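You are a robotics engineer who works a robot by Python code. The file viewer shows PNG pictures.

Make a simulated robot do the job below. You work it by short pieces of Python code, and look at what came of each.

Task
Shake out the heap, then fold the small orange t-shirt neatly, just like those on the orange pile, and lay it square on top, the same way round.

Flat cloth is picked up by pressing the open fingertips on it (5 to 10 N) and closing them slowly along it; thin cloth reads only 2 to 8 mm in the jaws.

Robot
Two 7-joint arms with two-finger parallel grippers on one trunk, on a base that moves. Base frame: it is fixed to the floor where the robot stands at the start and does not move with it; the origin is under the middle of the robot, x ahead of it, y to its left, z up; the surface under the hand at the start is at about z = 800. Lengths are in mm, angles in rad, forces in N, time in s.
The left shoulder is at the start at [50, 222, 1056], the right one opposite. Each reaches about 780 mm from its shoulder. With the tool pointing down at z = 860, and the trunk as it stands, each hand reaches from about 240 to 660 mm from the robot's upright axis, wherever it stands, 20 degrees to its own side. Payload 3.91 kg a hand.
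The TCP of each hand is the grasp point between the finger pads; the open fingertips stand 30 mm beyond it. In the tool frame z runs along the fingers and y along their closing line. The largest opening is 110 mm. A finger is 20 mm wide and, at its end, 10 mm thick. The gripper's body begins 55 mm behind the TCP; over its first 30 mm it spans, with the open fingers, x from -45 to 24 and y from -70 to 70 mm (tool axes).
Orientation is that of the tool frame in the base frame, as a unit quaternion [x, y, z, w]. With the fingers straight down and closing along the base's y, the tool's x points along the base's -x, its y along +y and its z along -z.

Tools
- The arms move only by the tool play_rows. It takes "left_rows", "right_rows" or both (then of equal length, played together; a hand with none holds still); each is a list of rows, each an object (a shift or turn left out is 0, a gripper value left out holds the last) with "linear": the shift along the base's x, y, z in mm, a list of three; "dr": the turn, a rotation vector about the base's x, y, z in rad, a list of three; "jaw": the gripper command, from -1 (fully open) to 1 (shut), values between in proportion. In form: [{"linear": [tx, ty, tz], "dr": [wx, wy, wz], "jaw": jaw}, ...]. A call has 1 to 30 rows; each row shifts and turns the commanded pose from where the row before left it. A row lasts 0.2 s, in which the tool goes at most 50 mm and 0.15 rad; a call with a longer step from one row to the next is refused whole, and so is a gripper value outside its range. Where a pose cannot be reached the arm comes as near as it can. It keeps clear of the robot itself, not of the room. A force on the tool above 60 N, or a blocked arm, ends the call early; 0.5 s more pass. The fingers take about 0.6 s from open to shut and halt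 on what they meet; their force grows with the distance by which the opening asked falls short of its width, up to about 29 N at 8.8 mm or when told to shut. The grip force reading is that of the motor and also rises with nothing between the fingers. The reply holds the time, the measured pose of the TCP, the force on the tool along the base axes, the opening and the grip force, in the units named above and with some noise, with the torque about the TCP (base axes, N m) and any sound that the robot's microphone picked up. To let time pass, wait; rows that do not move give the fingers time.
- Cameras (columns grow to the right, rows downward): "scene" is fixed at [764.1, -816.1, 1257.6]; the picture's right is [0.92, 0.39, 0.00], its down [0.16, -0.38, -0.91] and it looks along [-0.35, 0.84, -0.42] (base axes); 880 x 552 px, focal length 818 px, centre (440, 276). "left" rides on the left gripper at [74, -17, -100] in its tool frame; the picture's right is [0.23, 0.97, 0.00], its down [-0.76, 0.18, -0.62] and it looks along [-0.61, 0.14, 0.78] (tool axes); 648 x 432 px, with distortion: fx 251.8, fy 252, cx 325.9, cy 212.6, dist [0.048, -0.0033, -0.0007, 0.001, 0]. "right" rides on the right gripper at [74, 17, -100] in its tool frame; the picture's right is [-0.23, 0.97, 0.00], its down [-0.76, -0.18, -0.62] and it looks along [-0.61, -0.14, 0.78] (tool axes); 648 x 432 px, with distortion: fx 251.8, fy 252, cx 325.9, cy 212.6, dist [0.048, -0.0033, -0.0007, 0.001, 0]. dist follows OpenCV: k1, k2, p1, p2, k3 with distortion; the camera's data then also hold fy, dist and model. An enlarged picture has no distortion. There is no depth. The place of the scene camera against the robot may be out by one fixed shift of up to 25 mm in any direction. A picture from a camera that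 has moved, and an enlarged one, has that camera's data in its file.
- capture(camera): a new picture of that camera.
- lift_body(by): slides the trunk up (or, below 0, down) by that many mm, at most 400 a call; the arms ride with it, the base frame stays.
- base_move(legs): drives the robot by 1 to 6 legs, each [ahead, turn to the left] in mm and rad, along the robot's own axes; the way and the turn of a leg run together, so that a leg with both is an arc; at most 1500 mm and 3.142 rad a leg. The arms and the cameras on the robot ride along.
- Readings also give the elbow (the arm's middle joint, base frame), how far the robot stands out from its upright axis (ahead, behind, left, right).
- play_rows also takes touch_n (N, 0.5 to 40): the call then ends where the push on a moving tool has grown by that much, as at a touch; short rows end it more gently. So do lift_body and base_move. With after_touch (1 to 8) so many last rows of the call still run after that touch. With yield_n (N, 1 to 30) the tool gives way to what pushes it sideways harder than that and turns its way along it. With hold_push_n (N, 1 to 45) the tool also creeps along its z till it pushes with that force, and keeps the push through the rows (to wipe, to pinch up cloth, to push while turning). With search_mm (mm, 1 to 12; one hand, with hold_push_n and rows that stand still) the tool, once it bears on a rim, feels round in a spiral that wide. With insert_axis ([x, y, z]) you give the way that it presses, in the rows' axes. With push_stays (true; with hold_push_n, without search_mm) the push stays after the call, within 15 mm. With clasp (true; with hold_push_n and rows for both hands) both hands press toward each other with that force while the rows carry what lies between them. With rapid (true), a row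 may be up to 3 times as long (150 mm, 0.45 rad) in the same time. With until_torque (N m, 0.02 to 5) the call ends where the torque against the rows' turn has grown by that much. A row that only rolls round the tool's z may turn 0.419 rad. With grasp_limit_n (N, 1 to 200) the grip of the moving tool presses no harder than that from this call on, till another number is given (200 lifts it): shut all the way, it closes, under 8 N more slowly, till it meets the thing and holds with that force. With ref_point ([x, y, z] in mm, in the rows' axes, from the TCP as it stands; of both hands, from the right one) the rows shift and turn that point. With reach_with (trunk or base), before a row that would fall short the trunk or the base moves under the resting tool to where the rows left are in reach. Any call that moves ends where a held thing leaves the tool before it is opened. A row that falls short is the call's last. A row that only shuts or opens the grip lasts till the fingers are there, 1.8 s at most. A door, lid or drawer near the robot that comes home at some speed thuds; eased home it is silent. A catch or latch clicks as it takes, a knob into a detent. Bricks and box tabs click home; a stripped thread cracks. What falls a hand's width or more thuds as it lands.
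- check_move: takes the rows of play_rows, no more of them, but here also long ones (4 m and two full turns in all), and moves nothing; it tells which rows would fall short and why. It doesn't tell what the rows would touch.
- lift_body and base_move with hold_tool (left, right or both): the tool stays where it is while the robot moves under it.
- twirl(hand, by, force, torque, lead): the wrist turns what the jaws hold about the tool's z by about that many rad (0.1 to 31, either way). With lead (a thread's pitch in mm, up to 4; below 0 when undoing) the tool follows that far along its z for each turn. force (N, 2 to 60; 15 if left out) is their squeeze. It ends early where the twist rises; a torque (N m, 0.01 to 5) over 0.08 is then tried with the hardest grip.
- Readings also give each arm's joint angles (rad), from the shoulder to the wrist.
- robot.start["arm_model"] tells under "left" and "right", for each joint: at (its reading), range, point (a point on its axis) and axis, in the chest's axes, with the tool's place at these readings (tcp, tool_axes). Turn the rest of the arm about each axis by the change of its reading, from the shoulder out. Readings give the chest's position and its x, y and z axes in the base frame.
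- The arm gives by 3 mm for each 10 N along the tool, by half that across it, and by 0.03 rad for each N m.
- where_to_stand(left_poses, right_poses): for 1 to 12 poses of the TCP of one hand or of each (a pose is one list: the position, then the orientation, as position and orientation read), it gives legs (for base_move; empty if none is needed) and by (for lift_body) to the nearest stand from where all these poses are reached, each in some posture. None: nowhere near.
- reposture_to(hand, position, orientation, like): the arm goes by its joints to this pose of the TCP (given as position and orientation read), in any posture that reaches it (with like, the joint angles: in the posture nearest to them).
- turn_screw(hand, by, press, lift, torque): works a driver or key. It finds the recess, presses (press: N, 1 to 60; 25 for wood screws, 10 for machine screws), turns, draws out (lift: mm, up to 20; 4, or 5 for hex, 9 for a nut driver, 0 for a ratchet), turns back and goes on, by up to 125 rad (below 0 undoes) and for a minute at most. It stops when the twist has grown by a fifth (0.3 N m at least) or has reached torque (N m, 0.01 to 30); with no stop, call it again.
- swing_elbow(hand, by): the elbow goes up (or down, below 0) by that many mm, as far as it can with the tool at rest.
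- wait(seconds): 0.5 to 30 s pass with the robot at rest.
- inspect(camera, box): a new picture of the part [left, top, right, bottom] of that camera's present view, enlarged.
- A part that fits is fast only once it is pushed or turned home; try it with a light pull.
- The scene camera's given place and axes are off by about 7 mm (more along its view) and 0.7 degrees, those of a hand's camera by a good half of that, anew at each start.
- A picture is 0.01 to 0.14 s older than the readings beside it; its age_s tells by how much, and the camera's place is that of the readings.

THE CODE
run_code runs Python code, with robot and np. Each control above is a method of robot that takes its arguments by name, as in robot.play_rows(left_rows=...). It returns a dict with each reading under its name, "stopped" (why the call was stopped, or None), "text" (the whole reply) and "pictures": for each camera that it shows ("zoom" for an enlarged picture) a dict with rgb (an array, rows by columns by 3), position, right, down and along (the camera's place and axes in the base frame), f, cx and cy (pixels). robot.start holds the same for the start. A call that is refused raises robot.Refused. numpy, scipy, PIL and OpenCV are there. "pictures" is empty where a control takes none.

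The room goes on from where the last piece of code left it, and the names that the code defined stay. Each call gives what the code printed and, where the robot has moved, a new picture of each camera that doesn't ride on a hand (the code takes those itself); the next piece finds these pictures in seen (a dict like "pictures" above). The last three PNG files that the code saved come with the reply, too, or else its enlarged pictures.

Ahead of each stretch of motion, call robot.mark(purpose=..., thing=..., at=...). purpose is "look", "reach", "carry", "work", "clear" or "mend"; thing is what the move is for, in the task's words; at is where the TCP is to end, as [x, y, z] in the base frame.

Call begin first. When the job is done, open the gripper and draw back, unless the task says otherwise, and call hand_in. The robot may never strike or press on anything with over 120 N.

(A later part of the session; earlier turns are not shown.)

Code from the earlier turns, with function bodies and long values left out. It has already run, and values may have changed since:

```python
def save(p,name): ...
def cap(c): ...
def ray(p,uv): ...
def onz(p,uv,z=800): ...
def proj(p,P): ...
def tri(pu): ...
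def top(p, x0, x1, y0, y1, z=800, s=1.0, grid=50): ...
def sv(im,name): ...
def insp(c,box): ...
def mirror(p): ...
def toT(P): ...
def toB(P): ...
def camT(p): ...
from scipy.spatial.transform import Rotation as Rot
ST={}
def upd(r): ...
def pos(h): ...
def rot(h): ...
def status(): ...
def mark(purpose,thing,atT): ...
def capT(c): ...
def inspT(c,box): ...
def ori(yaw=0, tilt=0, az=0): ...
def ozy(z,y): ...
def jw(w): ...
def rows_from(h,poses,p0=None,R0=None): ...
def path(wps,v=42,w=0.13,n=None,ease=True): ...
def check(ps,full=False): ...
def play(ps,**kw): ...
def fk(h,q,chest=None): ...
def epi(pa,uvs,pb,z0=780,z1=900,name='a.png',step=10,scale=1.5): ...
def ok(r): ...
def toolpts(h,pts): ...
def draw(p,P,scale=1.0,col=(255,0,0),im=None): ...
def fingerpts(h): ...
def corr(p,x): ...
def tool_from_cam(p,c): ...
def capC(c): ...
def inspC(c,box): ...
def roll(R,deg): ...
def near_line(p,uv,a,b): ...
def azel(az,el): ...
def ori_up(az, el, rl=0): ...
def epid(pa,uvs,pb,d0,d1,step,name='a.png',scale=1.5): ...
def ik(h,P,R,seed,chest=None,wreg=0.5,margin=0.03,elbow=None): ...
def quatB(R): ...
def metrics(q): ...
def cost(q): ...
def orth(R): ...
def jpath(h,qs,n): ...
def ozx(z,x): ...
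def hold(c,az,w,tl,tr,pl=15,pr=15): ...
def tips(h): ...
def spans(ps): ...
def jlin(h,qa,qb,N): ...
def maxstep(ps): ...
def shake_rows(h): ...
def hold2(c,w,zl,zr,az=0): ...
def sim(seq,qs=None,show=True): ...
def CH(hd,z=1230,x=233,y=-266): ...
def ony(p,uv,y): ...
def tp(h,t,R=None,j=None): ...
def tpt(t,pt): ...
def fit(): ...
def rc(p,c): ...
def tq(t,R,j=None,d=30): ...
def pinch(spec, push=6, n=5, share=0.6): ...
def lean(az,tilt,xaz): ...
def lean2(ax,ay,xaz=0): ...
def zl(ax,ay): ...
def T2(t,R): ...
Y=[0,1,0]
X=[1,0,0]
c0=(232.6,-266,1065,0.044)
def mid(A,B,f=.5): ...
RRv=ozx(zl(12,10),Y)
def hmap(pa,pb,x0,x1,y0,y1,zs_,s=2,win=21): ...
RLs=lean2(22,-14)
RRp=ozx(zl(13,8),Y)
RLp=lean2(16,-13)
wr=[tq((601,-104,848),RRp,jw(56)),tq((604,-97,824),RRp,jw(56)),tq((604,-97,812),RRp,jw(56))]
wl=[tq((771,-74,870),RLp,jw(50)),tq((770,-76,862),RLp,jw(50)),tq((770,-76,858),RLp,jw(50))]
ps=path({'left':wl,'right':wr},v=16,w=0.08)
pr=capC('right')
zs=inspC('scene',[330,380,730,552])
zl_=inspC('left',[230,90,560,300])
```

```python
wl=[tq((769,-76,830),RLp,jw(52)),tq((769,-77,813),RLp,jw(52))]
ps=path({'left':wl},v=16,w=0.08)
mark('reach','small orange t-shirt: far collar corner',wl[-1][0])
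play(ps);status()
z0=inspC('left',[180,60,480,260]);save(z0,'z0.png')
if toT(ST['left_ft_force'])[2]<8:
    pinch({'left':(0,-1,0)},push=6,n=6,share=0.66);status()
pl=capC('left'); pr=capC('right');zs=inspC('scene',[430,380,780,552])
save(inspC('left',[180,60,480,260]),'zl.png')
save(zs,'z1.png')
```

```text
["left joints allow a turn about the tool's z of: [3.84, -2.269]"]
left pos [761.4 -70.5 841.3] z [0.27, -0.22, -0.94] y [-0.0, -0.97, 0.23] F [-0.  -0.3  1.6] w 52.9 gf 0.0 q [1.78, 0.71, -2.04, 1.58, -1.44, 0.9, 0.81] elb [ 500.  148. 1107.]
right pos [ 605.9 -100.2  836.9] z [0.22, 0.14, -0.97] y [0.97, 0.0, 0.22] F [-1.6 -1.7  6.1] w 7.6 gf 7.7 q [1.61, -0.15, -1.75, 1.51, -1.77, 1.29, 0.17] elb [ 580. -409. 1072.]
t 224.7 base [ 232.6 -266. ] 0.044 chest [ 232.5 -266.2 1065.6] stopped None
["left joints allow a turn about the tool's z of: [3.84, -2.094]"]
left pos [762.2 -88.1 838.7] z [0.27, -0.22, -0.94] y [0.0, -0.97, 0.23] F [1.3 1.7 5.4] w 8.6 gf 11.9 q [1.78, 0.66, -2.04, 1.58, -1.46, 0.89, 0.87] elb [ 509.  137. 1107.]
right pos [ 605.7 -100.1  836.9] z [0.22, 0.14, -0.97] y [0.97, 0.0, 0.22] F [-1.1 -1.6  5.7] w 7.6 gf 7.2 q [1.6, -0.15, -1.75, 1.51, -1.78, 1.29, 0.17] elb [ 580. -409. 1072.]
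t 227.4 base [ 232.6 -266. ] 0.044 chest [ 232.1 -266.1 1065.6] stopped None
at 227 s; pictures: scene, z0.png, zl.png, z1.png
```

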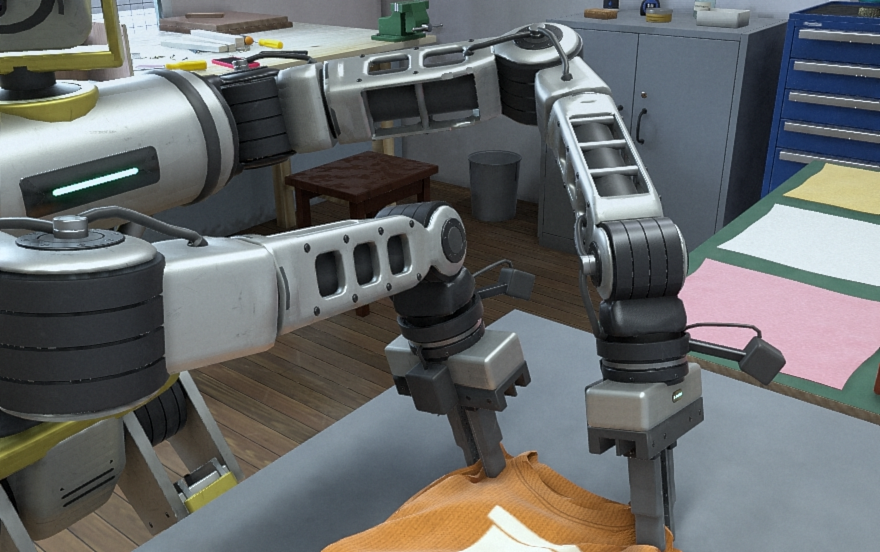

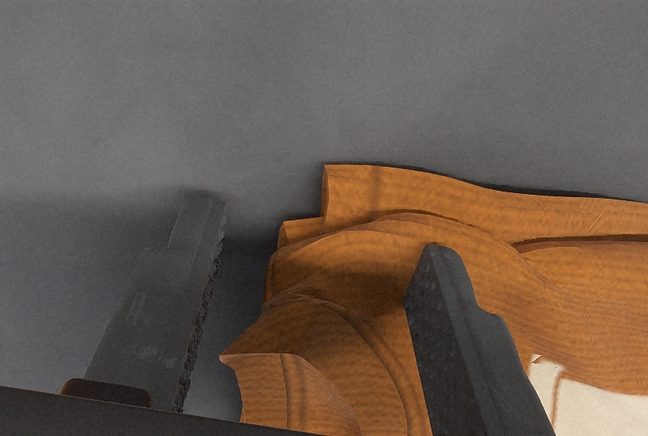

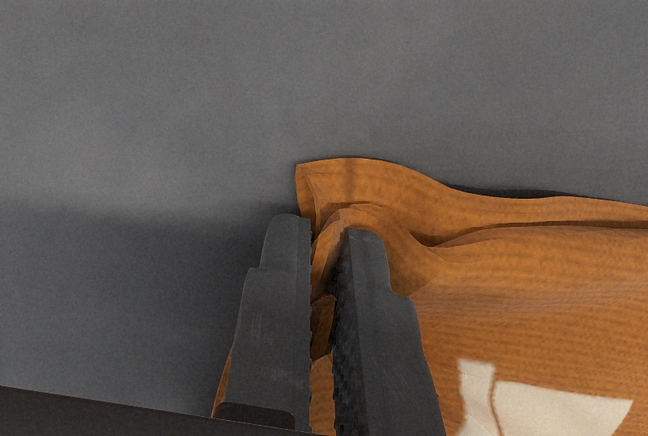

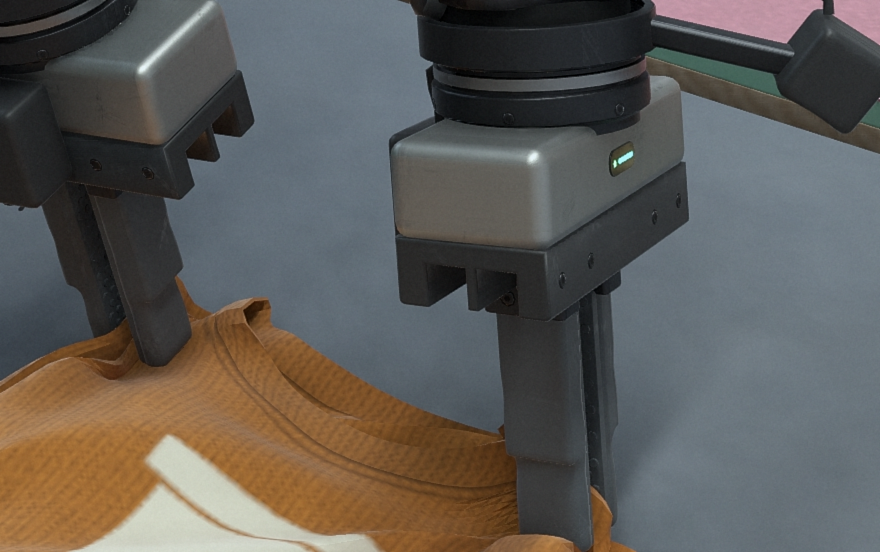

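```python
def Rx(d): return Rot.from_euler('x',d,degrees=True).as_matrix()
def Ry(d): return Rot.from_euler('y',d,degrees=True).as_matrix()
def Rz(d): return Rot.from_euler('z',d,degrees=True).as_matrix()
R00=ozx(zl(13,0),Y)
def RRf(phi,beta,yaw=0): return Rx(phi)@Rz(yaw)@Ry(-beta)@R00
tR=pos('right')+30*rot('right')[:,2];tL=pos('left')+30*rot('left')[:,2];print(tR,tL)
LW=[((0,-15,60),(22,15),(18,-14)),((8,-72,140),(36,28),(22,-18)),((35,-165,220),(50,40),(28,-25)),((105,-210,290),(58,52),(36,-32))]
def lw(k):
    d,(ph,be),(a,b)=LW[k];d=np.array(d,float)
    return tq(tL+d+[1,0,-1],lean2(a,b)),tq(tR+d+[-1,0,1],RRf(ph,be))
RLh=ozx([0.65,-0.56,-0.51],X);RLl=ozx([0.53,-0.62,-0.58],X)
for c1 in [(312,-283,1065,-0.42),(312,-283,1100,-0.42),(315,-280,1080,-0.35)]:
    print(c1)
    seq=[(c0,{'left':lw(k)[0][:2],'right':lw(k)[1][:2]}) for k in range(4)]
    cm=tuple((np.array(c0)+c1)/2)
    seq+=[(cm,{'left':lw(3)[0][:2],'right':lw(3)[1][:2]}),(c1,{'left':lw(3)[0][:2],'right':lw(3)[1][:2]}),
     (c1,{'left':T2((1045,-552,1085),RLh),'right':T2((885,-552,1085),RRf(60,52))}),
     (c1,{'left':T2((1045,-490,1020),mid(RLh,RLl,.3)),'right':T2((885,-490,1020),RRf(55,50))}),
     (c1,{'left':T2((1045,-400,950),mid(RLh,RLl,.7)),'right':T2((885,-400,950),RRf(35,47,4))}),
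     (c1,{'left':T2((1045,-350,868),RLl),'right':T2((885,-350,868),RRf(5,45,10))}),
    ]
    sim(seq)
l,r_=lw(0)
ps=path({'left':[l],'right':[r_]},v=18,w=0.08)
if ok(check(ps)):
    mark('carry','small orange t-shirt, folded: onto the orange pile',tq((1045,-350,868),RLl)[0])
    play(ps);status()
    pl=capC('left'); pr=capC('right');zs=inspC('scene',[330,300,780,552])
    save(zs,'z1.png');sv(np.hstack([inspC('left',[150,0,530,300])['rgb'],inspC('right',[150,0,600,300])['rgb']]),'l.png')
```

```text
[612.4 -96.  807.9] [770.2 -94.6 810.5]
(312, -283, 1065, -0.42)
3 1065  | l e=0 q=[1.9, 0.7, -2.0, 1.6, -1.4, 1.0, 0.9] elb=[502, 137, 1133] wr=[705, -59, 1073] | r e=0 q=[1.7, 0.0, -1.7, 1.9, -2.1, 1.3, 0.6] elb=[588, -458, 1088] wr=[508, -184, 1049]
3 1065  | l e=0 q=[2.0, 0.6, -1.9, 1.6, -1.3, 1.0, 1.0] elb=[508, 112, 1165] wr=[700, -103, 1145] | r e=0 q=[1.7, 0.3, -1.6, 2.3, -2.4, 1.4, 0.8] elb=[584, -532, 1104] wr=[475, -266, 1083]
3 1065  | l e=0 q=[2.0, 0.3, -1.8, 1.4, -1.3, 1.0, 1.1] elb=[528, 47, 1190] wr=[711, -176, 1209] | r e=16 q=[1.7, 0.6, -1.4, 2.4, -2.4, 1.4, 0.8] elb=[549, -633, 1105] wr=[484, -352, 1125]
3 1065  | l e=0 q=[2.0, 0.1, -1.7, 0.9, -1.2, 1.0, 0.9] elb=[544, -28, 1189] wr=[761, -205, 1258] | r e=0 q=[1.7, 0.8, -1.4, 2.4, -2.6, 1.3, 0.9] elb=[523, -670, 1105] wr=[517, -385, 1148]
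-11 1065.0  | l e=0 q=[2.2, 0.6, -1.8, 1.5, -1.4, 1.0, 1.3] elb=[606, 33, 1207] wr=[761, -205, 1258] | r e=0 q=[1.7, 0.5, -1.4, 2.3, -2.6, 1.3, 0.9] elb=[520, -672, 1115] wr=[517, -385, 1148]
-24 1065  | l e=0 q=[2.3, 1.0, -1.9, 1.9, -1.5, 1.2, 1.5] elb=[669, 59, 1186] wr=[761, -205, 1258] | r e=0 q=[1.8, 0.2, -1.4, 2.2, -2.6, 1.3, 0.9] elb=[508, -672, 1122] wr=[517, -385, 1148]
-24 1065  | l e=0 q=[1.9, 0.1, -1.8, 0.5, -1.5, 0.7, 1.3] elb=[709, -219, 1147] wr=[902, -429, 1197] | r e=0 q=[1.5, 0.6, -1.3, 1.6, -1.9, 0.5, -0.2] elb=[433, -754, 1064] wr=[686, -633, 1132]
-24 1065  | l e=0 q=[1.8, 0.4, -1.9, 1.0, -1.6, 0.6, 1.5] elb=[736, -131, 1136] wr=[909, -362, 1137] | r e=0 q=[1.4, 0.5, -1.3, 1.6, -2.3, 0.5, -0.0] elb=[456, -733, 1023] wr=[689, -572, 1077]
-24 1065  | l e=0 q=[1.8, 0.7, -1.9, 1.2, -1.6, 0.5, 1.4] elb=[738, -46, 1107] wr=[920, -267, 1073] | r e=0 q=[1.4, 0.3, -1.4, 1.6, -2.6, 0.7, -0.0] elb=[499, -685, 1008] wr=[695, -474, 1033]
-24 1065  | l e=0 q=[1.6, 0.8, -1.9, 1.3, -1.5, 0.4, 1.1] elb=[733, -13, 1065] wr=[929, -214, 996] | r e=0 q=[1.4, 0.1, -1.7, 1.5, -2.7, 0.9, -0.2] elb=[536, -626, 1018] wr=[701, -392, 981]
(312, -283, 1100, -0.42)
3 1065  | l e=0 q=[1.9, 0.7, -2.0, 1.6, -1.4, 1.0, 0.9] elb=[502, 137, 1133] wr=[705, -59, 1073] | r e=0 q=[1.7, 0.0, -1.7, 1.9, -2.1, 1.3, 0.6] elb=[588, -458, 1088] wr=[508, -184, 1049]
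3 1065  | l e=0 q=[2.0, 0.6, -1.9, 1.6, -1.3, 1.0, 1.0] elb=[508, 112, 1165] wr=[700, -103, 1145] | r e=0 q=[1.7, 0.3, -1.6, 2.3, -2.4, 1.4, 0.8] elb=[584, -532, 1104] wr=[475, -266, 1083]
3 1065  | l e=0 q=[2.0, 0.3, -1.8, 1.4, -1.3, 1.0, 1.1] elb=[528, 47, 1190] wr=[711, -176, 1209] | r e=16 q=[1.7, 0.6, -1.4, 2.4, -2.4, 1.4, 0.8] elb=[549, -633, 1105] wr=[484, -352, 1125]
3 1065  | l e=0 q=[2.0, 0.1, -1.7, 0.9, -1.2, 1.0, 0.9] elb=[544, -28, 1189] wr=[761, -205, 1258] | r e=0 q=[1.7, 0.8, -1.4, 2.4, -2.6, 1.3, 0.9] elb=[523, -670, 1105] wr=[517, -385, 1148]
-11 1082.5  | l e=0 q=[2.1, 0.6, -1.8, 1.5, -1.4, 1.0, 1.3] elb=[608, 36, 1218] wr=[761, -205, 1258] | r e=0 q=[1.7, 0.5, -1.4, 2.3, -2.7, 1.3, 0.9] elb=[522, -672, 1121] wr=[517, -385, 1148]
-24 1100  | l e=0 q=[2.3, 1.0, -1.9, 1.9, -1.6, 1.1, 1.6] elb=[672, 65, 1208] wr=[761, -205, 1258] | r e=0 q=[1.7, 0.2, -1.5, 2.3, -2.7, 1.3, 0.9] elb=[512, -673, 1132] wr=[517, -385, 1148]
-24 1100  | l e=0 q=[1.8, 0.1, -1.8, 0.6, -1.6, 0.7, 1.4] elb=[718, -208, 1169] wr=[902, -429, 1197] | r e=0 q=[1.9, 0.6, -2.0, 1.6, -2.6, 0.1, 0.9] elb=[425, -746, 1181] wr=[686, -633, 1132]
-24 1100  | l e=0 q=[1.8, 0.4, -1.9, 1.0, -1.7, 0.5, 1.6] elb=[740, -129, 1155] wr=[909, -362, 1137] | r e=0 q=[1.7, 0.5, -1.8, 1.6, -2.8, 0.3, 0.8] elb=[457, -734, 1133] wr=[689, -572, 1077]
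-24 1100  | l e=0 q=[1.7, 0.7, -1.9, 1.2, -1.7, 0.4, 1.4] elb=[741, -48, 1127] wr=[920, -267, 1073] | r e=0 q=[1.6, 0.3, -1.8, 1.6, -2.8, 0.5, 0.5] elb=[508, -682, 1102] wr=[695, -474, 1033]
-24 1100  | l e=0 q=[1.5, 0.8, -1.8, 1.2, -1.5, 0.3, 1.1] elb=[734, -18, 1080] wr=[928, -214, 996] | r e=0 q=[1.6, -0.0, -2.1, 1.5, -2.7, 0.7, 0.2] elb=[550, -600, 1112] wr=[701, -392, 981]
(315, -280, 1080, -0.35)
3 1065  | l e=0 q=[1.9, 0.7, -2.0, 1.6, -1.4, 1.0, 0.9] elb=[502, 137, 1133] wr=[705, -59, 1073] | r e=0 q=[1.7, 0.0, -1.7, 1.9, -2.1, 1.3, 0.6] elb=[588, -458, 1088] wr=[508, -184, 1049]
3 1065  | l e=0 q=[2.0, 0.6, -1.9, 1.6, -1.3, 1.0, 1.0] elb=[508, 112, 1165] wr=[700, -103, 1145] | r e=0 q=[1.7, 0.3, -1.6, 2.3, -2.4, 1.4, 0.8] elb=[584, -532, 1104] wr=[475, -266, 1083]
3 1065  | l e=0 q=[2.0, 0.3, -1.8, 1.4, -1.3, 1.0, 1.1] elb=[528, 47, 1190] wr=[711, -176, 1209] | r e=16 q=[1.7, 0.6, -1.4, 2.4, -2.4, 1.4, 0.8] elb=[549, -633, 1105] wr=[484, -352, 1125]
3 1065  | l e=0 q=[2.0, 0.1, -1.7, 0.9, -1.2, 1.0, 0.9] elb=[544, -28, 1189] wr=[761, -205, 1258] | r e=0 q=[1.7, 0.8, -1.4, 2.4, -2.6, 1.3, 0.9] elb=[523, -670, 1105] wr=[517, -385, 1148]
-9 1072.5  | l e=0 q=[2.1, 0.5, -1.8, 1.4, -1.4, 1.0, 1.3] elb=[603, 32, 1213] wr=[761, -205, 1258] | r e=0 q=[1.7, 0.5, -1.4, 2.3, -2.6, 1.3, 0.9] elb=[529, -672, 1118] wr=[517, -385, 1148]
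-20 1080  | l e=0 q=[2.3, 0.9, -1.9, 1.8, -1.5, 1.1, 1.5] elb=[662, 61, 1209] wr=[761, -205, 1258] | r e=0 q=[1.7, 0.3, -1.4, 2.3, -2.6, 1.3, 0.9] elb=[529, -673, 1128] wr=[517, -385, 1148]
-20 1080  | l e=0 q=[1.8, -0.2, -1.7, 0.2, -1.4, 0.7, 1.1] elb=[680, -252, 1142] wr=[902, -428, 1197] | r e=0 q=[2.0, 0.7, -2.0, 1.7, -2.5, 0.1, 0.8] elb=[426, -751, 1176] wr=[686, -633, 1132]
-20 1080  | l e=0 q=[1.8, 0.2, -1.9, 0.9, -1.6, 0.6, 1.4] elb=[726, -140, 1140] wr=[909, -362, 1137] | r e=0 q=[1.8, 0.6, -1.9, 1.7, -2.7, 0.3, 0.8] elb=[462, -742, 1130] wr=[689, -572, 1077]
-20 1080  | l e=0 q=[1.7, 0.5, -1.9, 1.1, -1.6, 0.4, 1.3] elb=[732, -52, 1114] wr=[920, -267, 1073] | r e=0 q=[1.7, 0.4, -1.9, 1.7, -2.8, 0.6, 0.6] elb=[519, -689, 1112] wr=[695, -474, 1033]
-20 1080  | l e=0 q=[1.5, 0.7, -1.8, 1.2, -1.4, 0.4, 1.1] elb=[728, -19, 1066] wr=[929, -214, 996] | r e=0 q=[1.8, 0.0, -2.1, 1.6, -2.7, 0.7, 0.3] elb=[565, -602, 1125] wr=[701, -392, 981]
check 6 rows: every row is in reach
["left joints allow a turn about the tool's z of: [3.84, -2.094]", "right joints allow a turn about the tool's z of: [3.142, -4.014]"]
left pos [ 762.3 -102.7  894.5] z [0.3, -0.23, -0.93] y [0.0, -0.97, 0.24] F [ 0.7  0.3 -0.1] w 7.2 gf 8.8 q [1.87, 0.67, -1.98, 1.62, -1.42, 0.97, 0.91] elb [ 504.  137. 1130.]
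right pos [ 597.8 -121.1  891.9] z [0.46, 0.33, -0.82] y [0.89, -0.17, 0.43] F [ 0.2 -1.6 -0.2] w 7.2 gf 6.1 q [1.7, 0.01, -1.73, 1.9, -2.11, 1.25, 0.6] elb [ 587. -457. 1102.]
t 229.1 base [ 232.6 -266. ] 0.044 chest [ 232.9 -265.9 1065.6] stopped None
at 229 s; pictures: scene, z1.png, l.png
```

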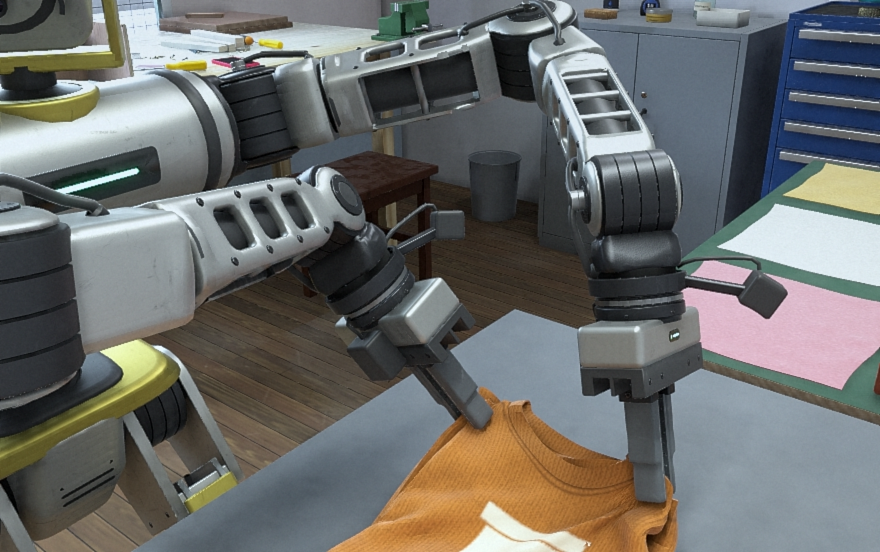

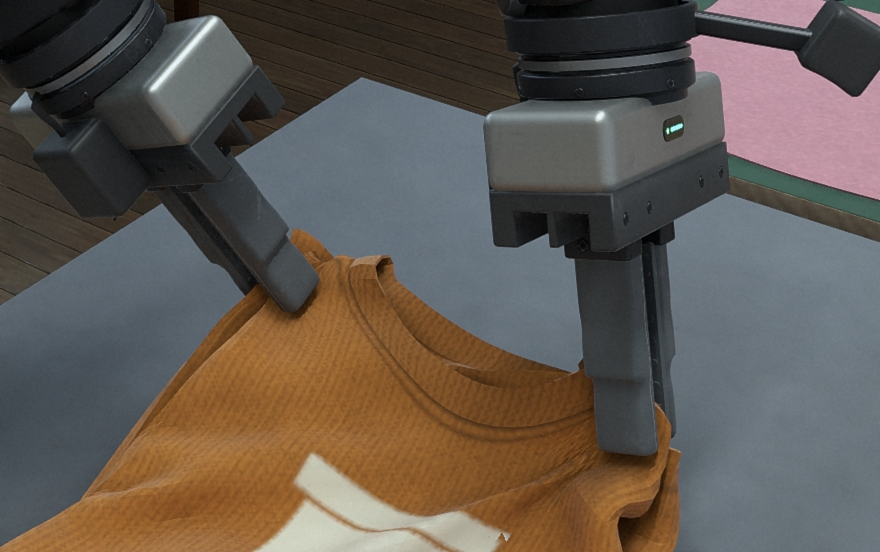

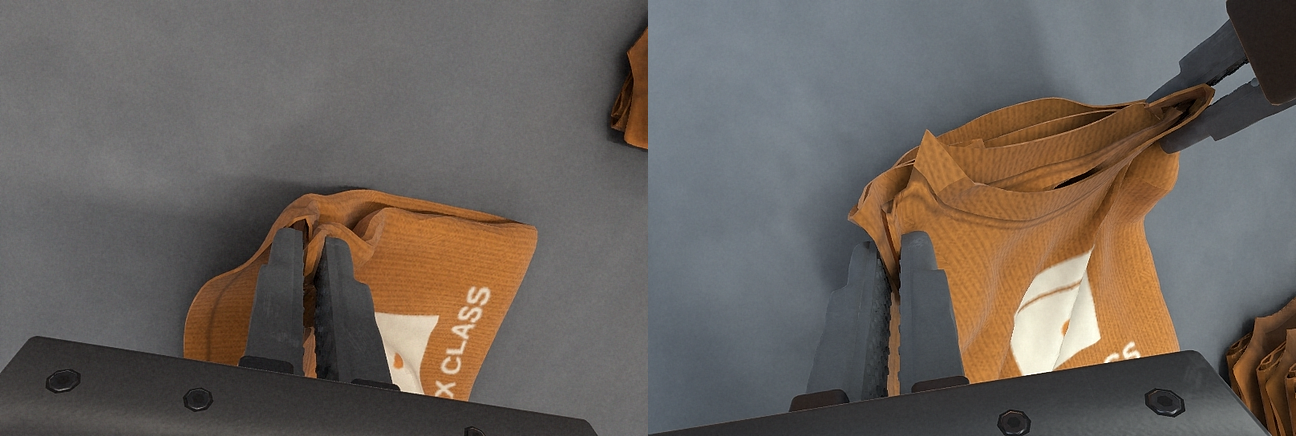

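```python
save(inspC('right',[400,10,610,150]),'a.png')
save(inspC('left',[250,110,400,230]),'b.png')
save(inspC('scene',[590,440,730,552]),'c.png')
```

```text
at 229 s; pictures: a.png, b.png, c.png
```

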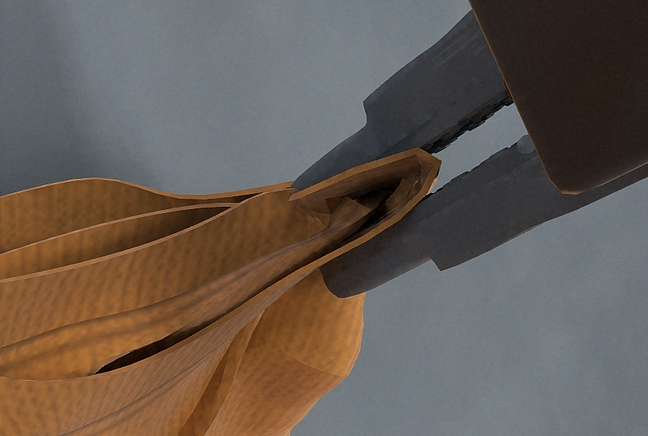

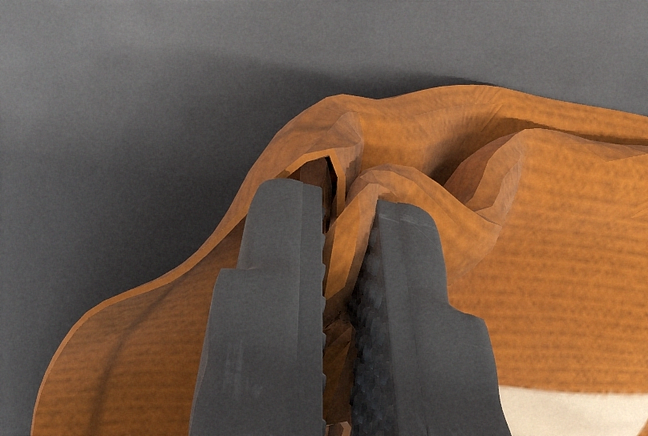

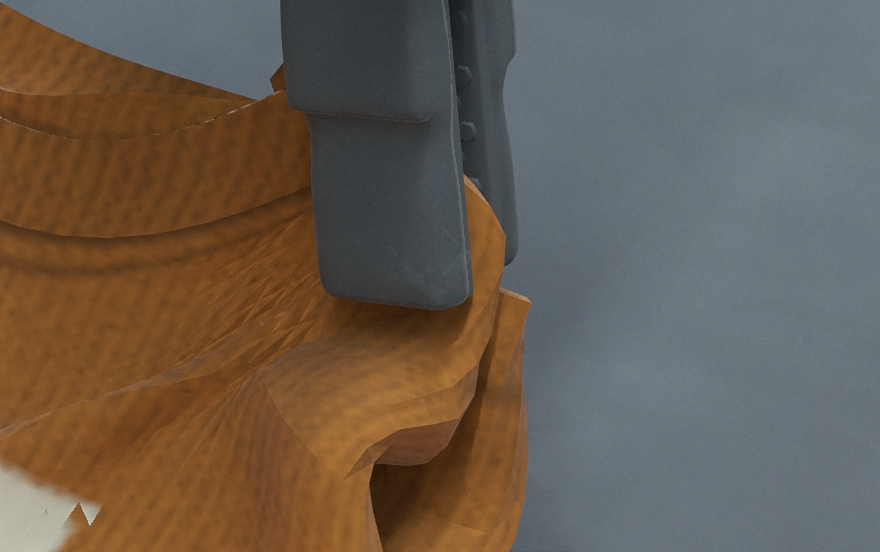

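```python
LW=[((0,-15,60),(22,15),(18,-14)),((12,-72,140),(36,26),(22,-18)),((52,-165,222),(48,36),(28,-25)),((108,-210,292),(56,48),(35,-31))]
def lw(k):
    d,(ph,be),(a,b)=LW[k];d=np.array(d,float)
    return tq(tL+d+[3,0,-1],lean2(a,b)),tq(tR+d+[-3,0,1],RRf(ph,be))
ps=path({'left':[lw(k)[0] for k in(1,2,3)],'right':[lw(k)[1] for k in(1,2,3)]},v=22,w=0.08)
if ok(check(ps)):
    play(ps);status()
    pl=capC('left'); pr=capC('right');pscn=capC('scene')
    sv(np.hstack([pl['rgb'],pr['rgb']]),'l.png')
```

```text
check 16 rows: every row is in reach
["left joints allow a turn about the tool's z of: [3.84, -2.269]", "right joints allow a turn about the tool's z of: [3.142, -4.887]"]
left pos [ 865.5 -291.2 1123.3] z [0.52, -0.44, -0.73] y [-0.0, -0.86, 0.52] F [ 0.4 -1.4  0.3] w 7.2 gf 8.6 q [2.0, 0.05, -1.67, 0.79, -1.23, 1.06, 0.88] elb [ 546.  -37. 1187.]
right pos [ 691.5 -318.5 1108.7] z [0.88, 0.4, -0.27] y [0.48, -0.72, 0.49] F [ 0.7 -1.3 -0.6] w 7.2 gf 6.5 q [1.88, 0.82, -1.5, 2.33, -2.46, 1.18, 0.84] elb [ 507. -681. 1134.]
t 232.9 base [ 232.6 -266. ] 0.044 chest [ 232.8 -266.  1066.4] stopped None
at 234 s; pictures: scene, l.png
```

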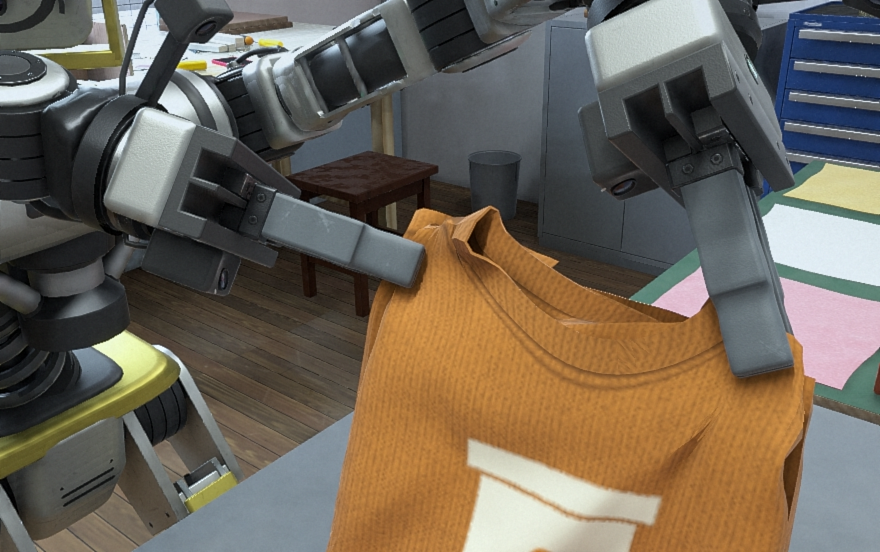

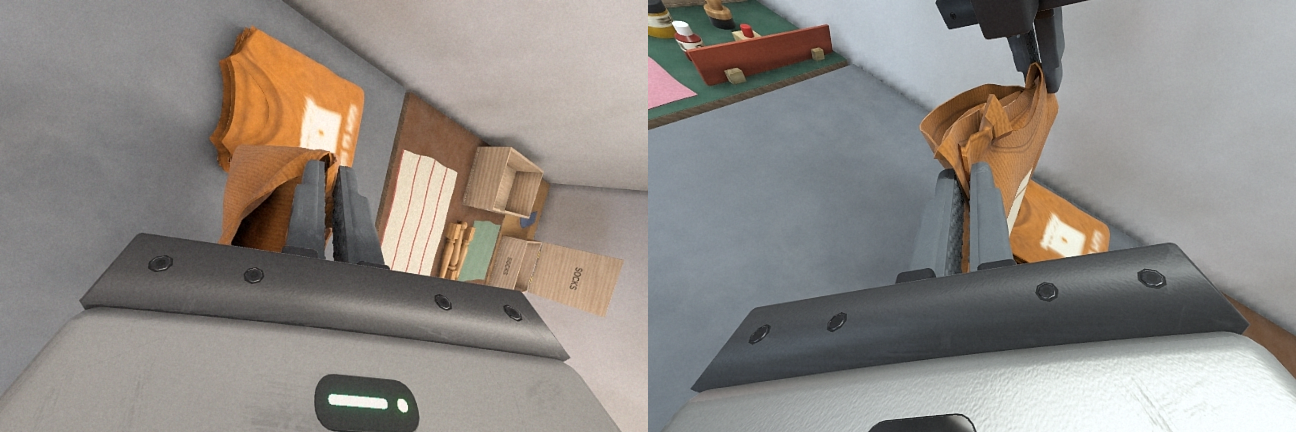

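```python
pl0=pl
r=upd(robot.base_move(legs=[[80,-0.475]],hold_tool='both'));print(r['text'][:300]);status()
pl=capC('left'); pr=capC('right');pscn=capC('scene')
sv(np.hstack([pl['rgb'],pr['rgb']]),'l.png')
zp=inspC('left',[190,10,410,260]);save(zp,'zp.png')
sv(top(zp,820,1120,-600,-260,z=853,s=2.5,grid=50),'t.png')
```

```text
time: 240.1
left_position: [761.2, -507.5, 1122.8]
left_orientation: [0.93, -0.052, 0.222, 0.29]
left_ft_force: [-0.7, -3.5, 2.2]
left_wrist_torque: [0.7, 0.18, 0.31]
left_grip_width: 7.2
left_finger_force: 8.6
left_joint angles: [2.276, 0.775, -1.881, 1.662, -1.424, 1.066, 1.396]
left_elbow: [634.0
left pos [ 866.3 -294.2 1122.8] z [0.51, -0.44, -0.73] y [-0.0, -0.86, 0.52] F [ 0.2 -3.6  2.2] w 7.2 gf 8.6 q [2.28, 0.78, -1.88, 1.66, -1.42, 1.07, 1.4] elb [ 644.   45. 1208.]
right pos [ 692.5 -320.2 1108.2] z [0.88, 0.4, -0.27] y [0.48, -0.73, 0.49] F [ 0.7 -0.   0.6] w 7.2 gf 6.7 q [1.87, 0.4, -1.46, 2.24, -2.48, 1.12, 0.89] elb [ 491. -682. 1150.]
t 240.1 base [ 290.5 -276. ] -0.333 chest [ 294.9 -275.2 1066. ] stopped stopped in leg 1: the robot was blocked (the scanner: something stands in the base's way); the commanded pose is now the measured one
at 240 s; pictures: scene, l.png, zp.png, t.png
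```

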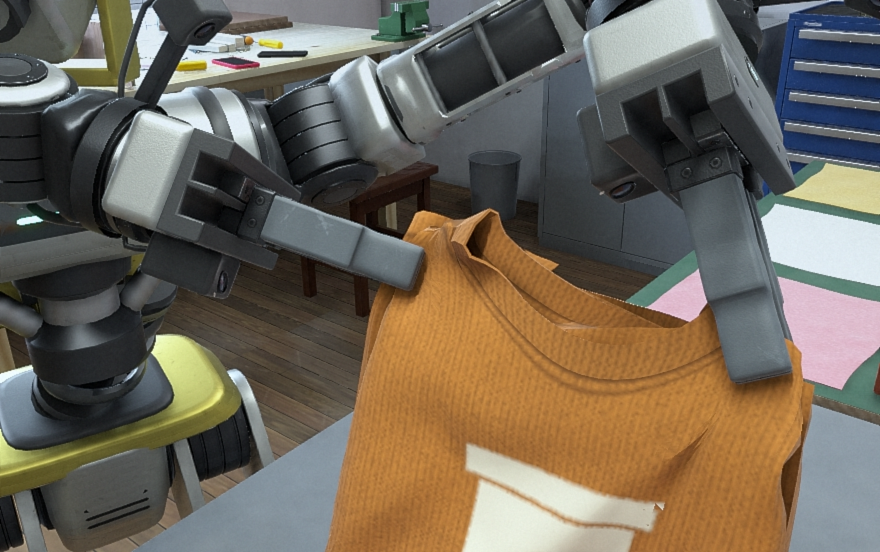

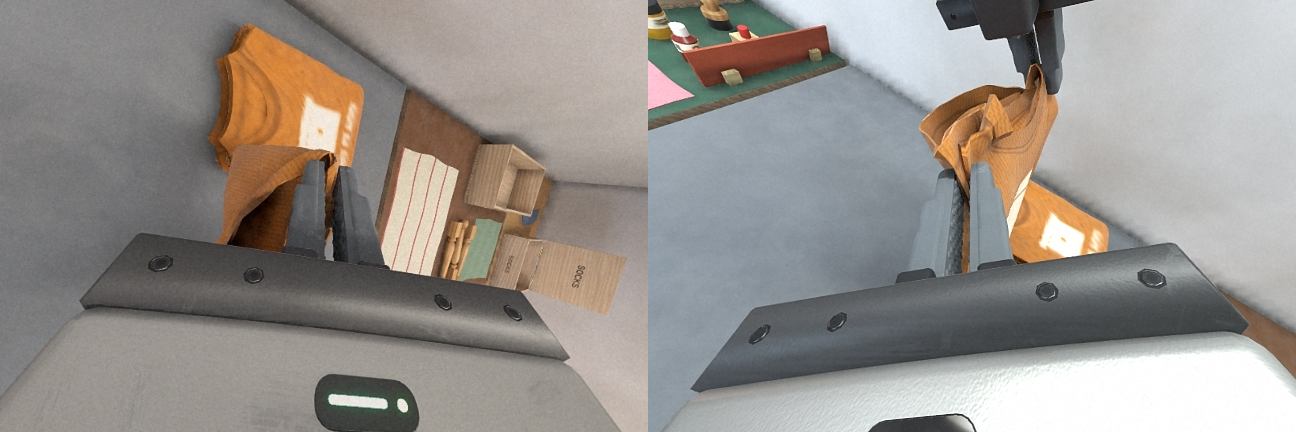

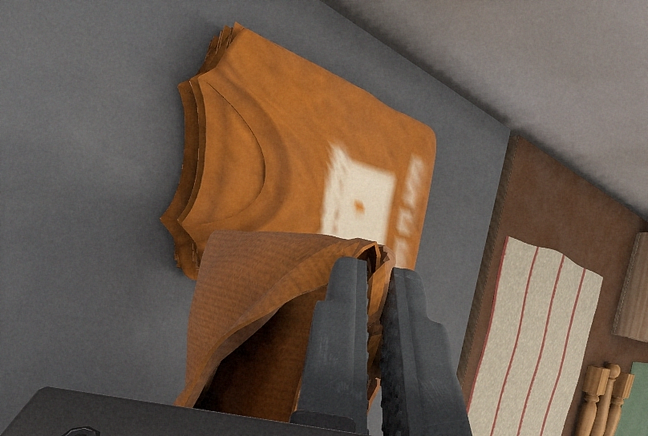

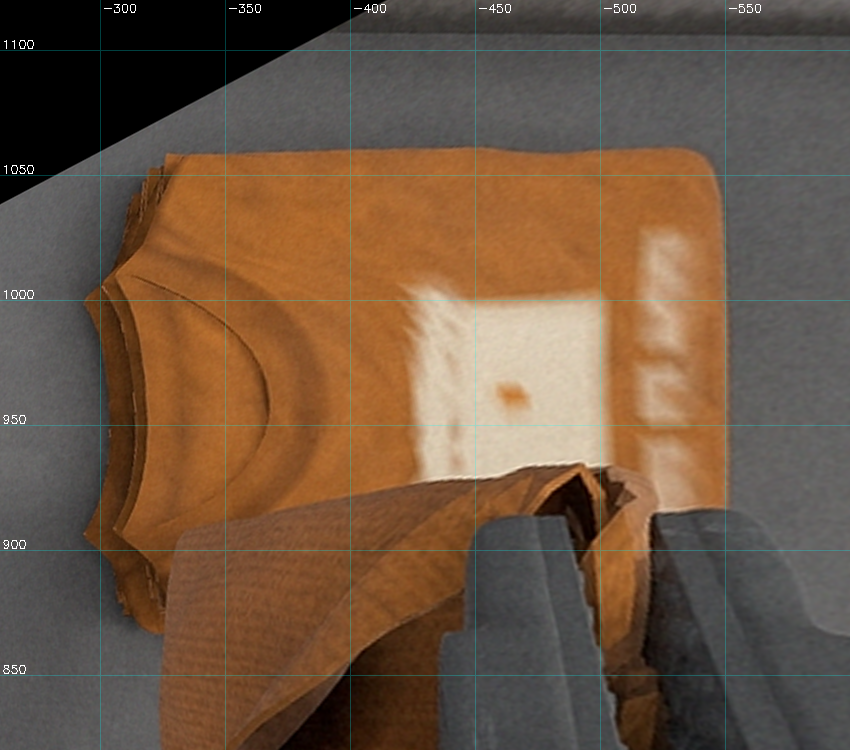

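```python
print([l for l in r['text'].split('\n') if not l.startswith(('left_','right_'))])
def ony(p,uv,y):
    a=onz(p,uv,800)[0];b=onz(p,uv,900)[0];t=(y-a[1])/(b[1]-a[1]);return a+t*(b-a)
tR2=pos('right')+30*rot('right')[:,2];tL2=pos('left')+30*rot('left')[:,2];print(tR2,tL2)
for y in(-305,-315,-325):
    print(y,'near edge',ony(pscn,(326,550),y),ony(pscn,(360,380),y),'far edge',ony(pscn,(787,550),y),ony(pscn,(812,385),y),'print',ony(pscn,(466,445),y),ony(pscn,(660,503),y))
    print('   fold far corner',ony(zp,(212,232),y),'fold edge',ony(zp,(190,310),y),ony(zp,(187,380),y))
sv(np.hstack([top(pl0,820,1120,-600,-260,z=853,s=2,grid=50),top(pl,820,1120,-600,-260,z=853,s=2,grid=50)]),'t.png')
zr=inspC('right',[250,40,490,280]);save(zr,'zr.png')
sv(top(zr,820,1120,-600,-260,z=853,s=2,grid=50),'t2.png')
```

```text
['time: 240.1', 'trunk travel left (down, up): [-308.0, 174.0]', 'robot x, y, heading: [209.6, -341.5, -0.594]', 'stands out: [580.0, 290.0, 490.0, 380.0]', 'chest position: [214.0, -341.9, 1066.0]', 'chest axes: [[0.8291, -0.5591, -0.0001], [0.5591, 0.8291, 0.0], [0.0001, 0.0, 1.0]]', 'stops so far: 1', "stopped in leg 1: the robot was blocked (the scanner: something stands in the base's way); the commanded pose is now the measured one"]
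[ 718.8 -308.3 1100.2] [ 881.7 -307.6 1100.8]
-305 near edge [ 631.  -305.   878.7] [ 671.5 -305.  1021. ] far edge [ 899.5 -305.  1027.7] [ 896.8 -305.  1100.9] print [ 744.3 -305.  1009.5] [ 847.3 -305.  1024.4]
   fold far corner [ 899.5 -305.   936.6] fold edge [ 848.6 -305.   916. ] [ 805.1 -305.   930.3]
-315 near edge [ 642.6 -315.   892.3] [ 681.6 -315.  1029.5] far edge [ 901.3 -315.  1035.9] [ 898.7 -315.  1106.4] print [ 751.8 -315.  1018.4] [ 851.1 -315.  1032.7]
   fold far corner [ 901.7 -315.   906. ] fold edge [ 845.3 -315.   883.2] [ 797. -315.  899.]
-325 near edge [ 654.2 -325.   906. ] [ 691.7 -325.  1037.9] far edge [ 903.1 -325.  1044.1] [ 900.7 -325.  1112. ] print [ 759.3 -325.  1027.3] [ 854.8 -325.  1041. ]
   fold far corner [ 903.9 -325.   875.3] fold edge [ 842.  -325.   850.3] [ 789.  -325.   867.7]
at 240 s; pictures: t.png, zr.png, t2.png
```

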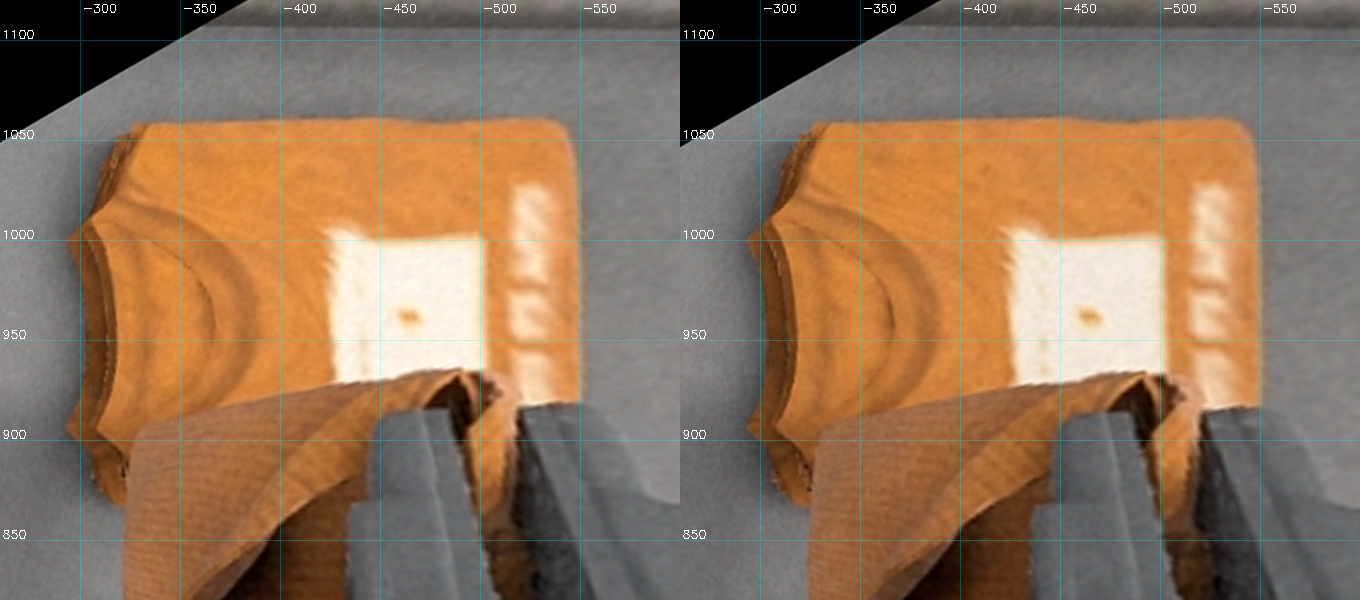

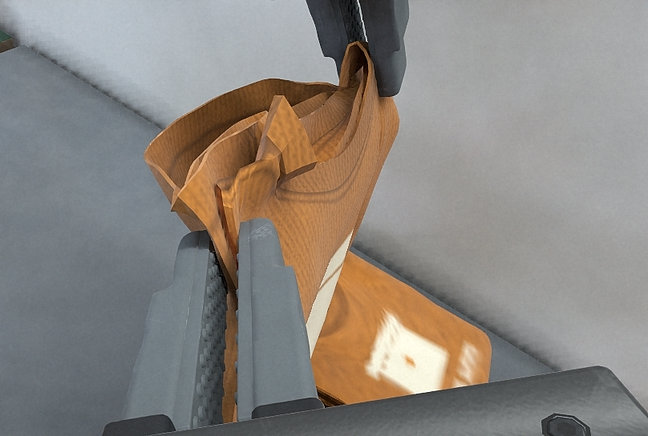

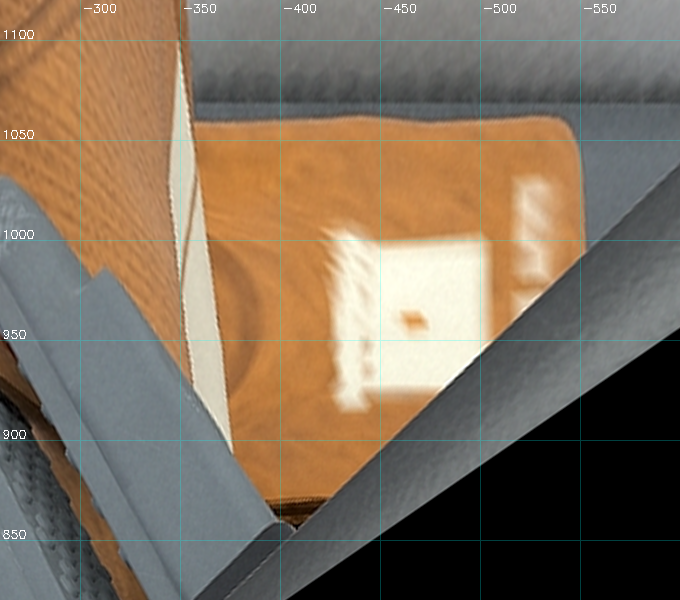

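```python
XL,XR=1047,884
def LZ(*z): return ozx(z,X)
DR=[(-538,1088,LZ(0.73,-0.58,-0.36),RRf(62,50)),
    (-538,1064,LZ(0.73,-0.58,-0.36),RRf(62,50)),
    (-517,1040,LZ(0.70,-0.58,-0.41),RRf(60,50)),
    (-485,1010,LZ(0.65,-0.58,-0.49),RRf(56,49)),
    (-437,963,LZ(0.57,-0.60,-0.56),RRf(46,48,3)),
    (-388,912,LZ(0.49,-0.64,-0.59),RRf(28,46,6)),
    (-358,880,LZ(0.45,-0.67,-0.59),RRf(12,45,8)),
    (-349,868,LZ(0.44,-0.68,-0.59),RRf(5,45,8))]
def dr(k,dx=0,dy=0,dz=0):
    y,z,A,B=DR[k];return tq((XL+dx,y+dy,z+dz),A),tq((XR+dx,y+dy,z+dz),B)
ps=path({'left':[dr(k)[0] for k in range(8)],'right':[dr(k)[1] for k in range(8)]},v=25,w=0.1)
check(ps)
cnow=(294.9,-275.2,1066,-0.333)
_=sim([(cnow,{'left':dr(k)[0][:2],'right':dr(k)[1][:2]}) for k in range(8)])
```

```text
check 27 rows: every row is in reach
-19 1066  | l e=0 q=[1.8, -0.1, -1.8, 0.4, -1.4, 0.5, 1.4] elb=[670, -223, 1127] wr=[886, -410, 1167] | r e=0 q=[1.6, 0.7, -1.4, 1.6, -1.8, 0.4, -0.2] elb=[434, -750, 1075] wr=[688, -626, 1135]
-19 1066  | l e=0 q=[1.8, -0.1, -1.9, 0.4, -1.5, 0.4, 1.5] elb=[677, -213, 1122] wr=[886, -410, 1143] | r e=0 q=[1.5, 0.7, -1.4, 1.6, -1.9, 0.4, -0.2] elb=[432, -752, 1064] wr=[688, -626, 1111]
-19 1066  | l e=0 q=[1.8, 0.0, -1.9, 0.6, -1.5, 0.4, 1.5] elb=[689, -185, 1123] wr=[893, -389, 1130] | r e=0 q=[1.5, 0.7, -1.4, 1.6, -2.1, 0.4, -0.0] elb=[440, -745, 1047] wr=[688, -604, 1090]
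-19 1066  | l e=0 q=[1.8, 0.1, -1.9, 0.7, -1.5, 0.5, 1.3] elb=[699, -154, 1119] wr=[904, -357, 1118] | r e=0 q=[1.4, 0.6, -1.3, 1.7, -2.3, 0.5, 0.0] elb=[454, -733, 1029] wr=[690, -571, 1068]
-19 1066  | l e=0 q=[1.7, 0.3, -1.8, 0.8, -1.4, 0.5, 1.1] elb=[710, -109, 1098] wr=[922, -305, 1086] | r e=0 q=[1.3, 0.5, -1.4, 1.7, -2.5, 0.6, 0.0] elb=[475, -709, 1005] wr=[692, -521, 1030]
-19 1066  | l e=0 q=[1.6, 0.4, -1.7, 0.8, -1.2, 0.6, 0.8] elb=[713, -69, 1064] wr=[939, -247, 1042] | r e=0 q=[1.4, 0.4, -1.5, 1.6, -2.6, 0.7, -0.1] elb=[505, -674, 1005] wr=[697, -459, 1003]
-19 1066  | l e=0 q=[1.5, 0.5, -1.6, 0.8, -1.1, 0.6, 0.6] elb=[710, -50, 1039] wr=[948, -211, 1010] | r e=0 q=[1.4, 0.2, -1.6, 1.5, -2.7, 0.8, -0.2] elb=[529, -639, 1016] wr=[699, -408, 989]
-19 1066  | l e=0 q=[1.4, 0.5, -1.6, 0.8, -1.1, 0.6, 0.6] elb=[709, -45, 1031] wr=[950, -200, 998] | r e=0 q=[1.4, 0.2, -1.7, 1.5, -2.7, 0.9, -0.2] elb=[539, -622, 1019] wr=[699, -385, 982]
at 240 s; pictures: scene
```

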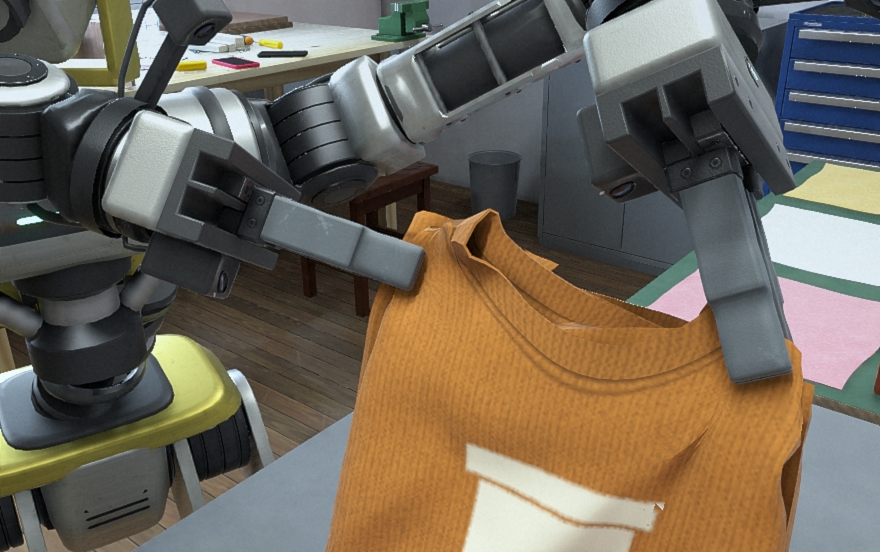

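```python
l,r_=dr(0,dz=4)
ps=path({'left':[l],'right':[r_]},v=20,w=0.08)
mark('carry','small orange t-shirt, folded: onto the orange pile',dr(7)[0][0])
play(ps);status()
pl=capC('left'); pr=capC('right');pscn=capC('scene')
sv(np.hstack([pl['rgb'],pr['rgb']]),'l.png')
zr=inspC('right',[190,30,490,280]);save(zr,'zr.png')
zl_=inspC('left',[100,60,420,290]);save(zl_,'zl.png')
```

```text
["left joints allow a turn about the tool's z of: [4.363, -1.571]", "right joints allow a turn about the tool's z of: [3.316, -4.189]", 'stops so far: 1']
left pos [1024.9 -521.1 1104.5] z [0.73, -0.58, -0.36] y [-0.0, -0.53, 0.85] F [-1.1 -3.   0.7] w 7.2 gf 7.6 q [1.79, -0.12, -1.73, 0.32, -1.52, 0.52, 1.34] elb [ 668. -227. 1126.]
right pos [ 857.2 -549.1 1097.5] z [0.89, 0.4, -0.21] y [0.45, -0.79, 0.42] F [ 1.  -0.4  0.3] w 6.8 gf 6.2 q [1.92, 0.71, -1.83, 1.57, -1.69, 0.2, -0.06] elb [ 425. -745. 1143.]
t 244.5 base [ 290.5 -276. ] -0.333 chest [ 294.8 -275.4 1066. ] stopped None
at 245 s; pictures: scene, l.png, zr.png, zl.png
```

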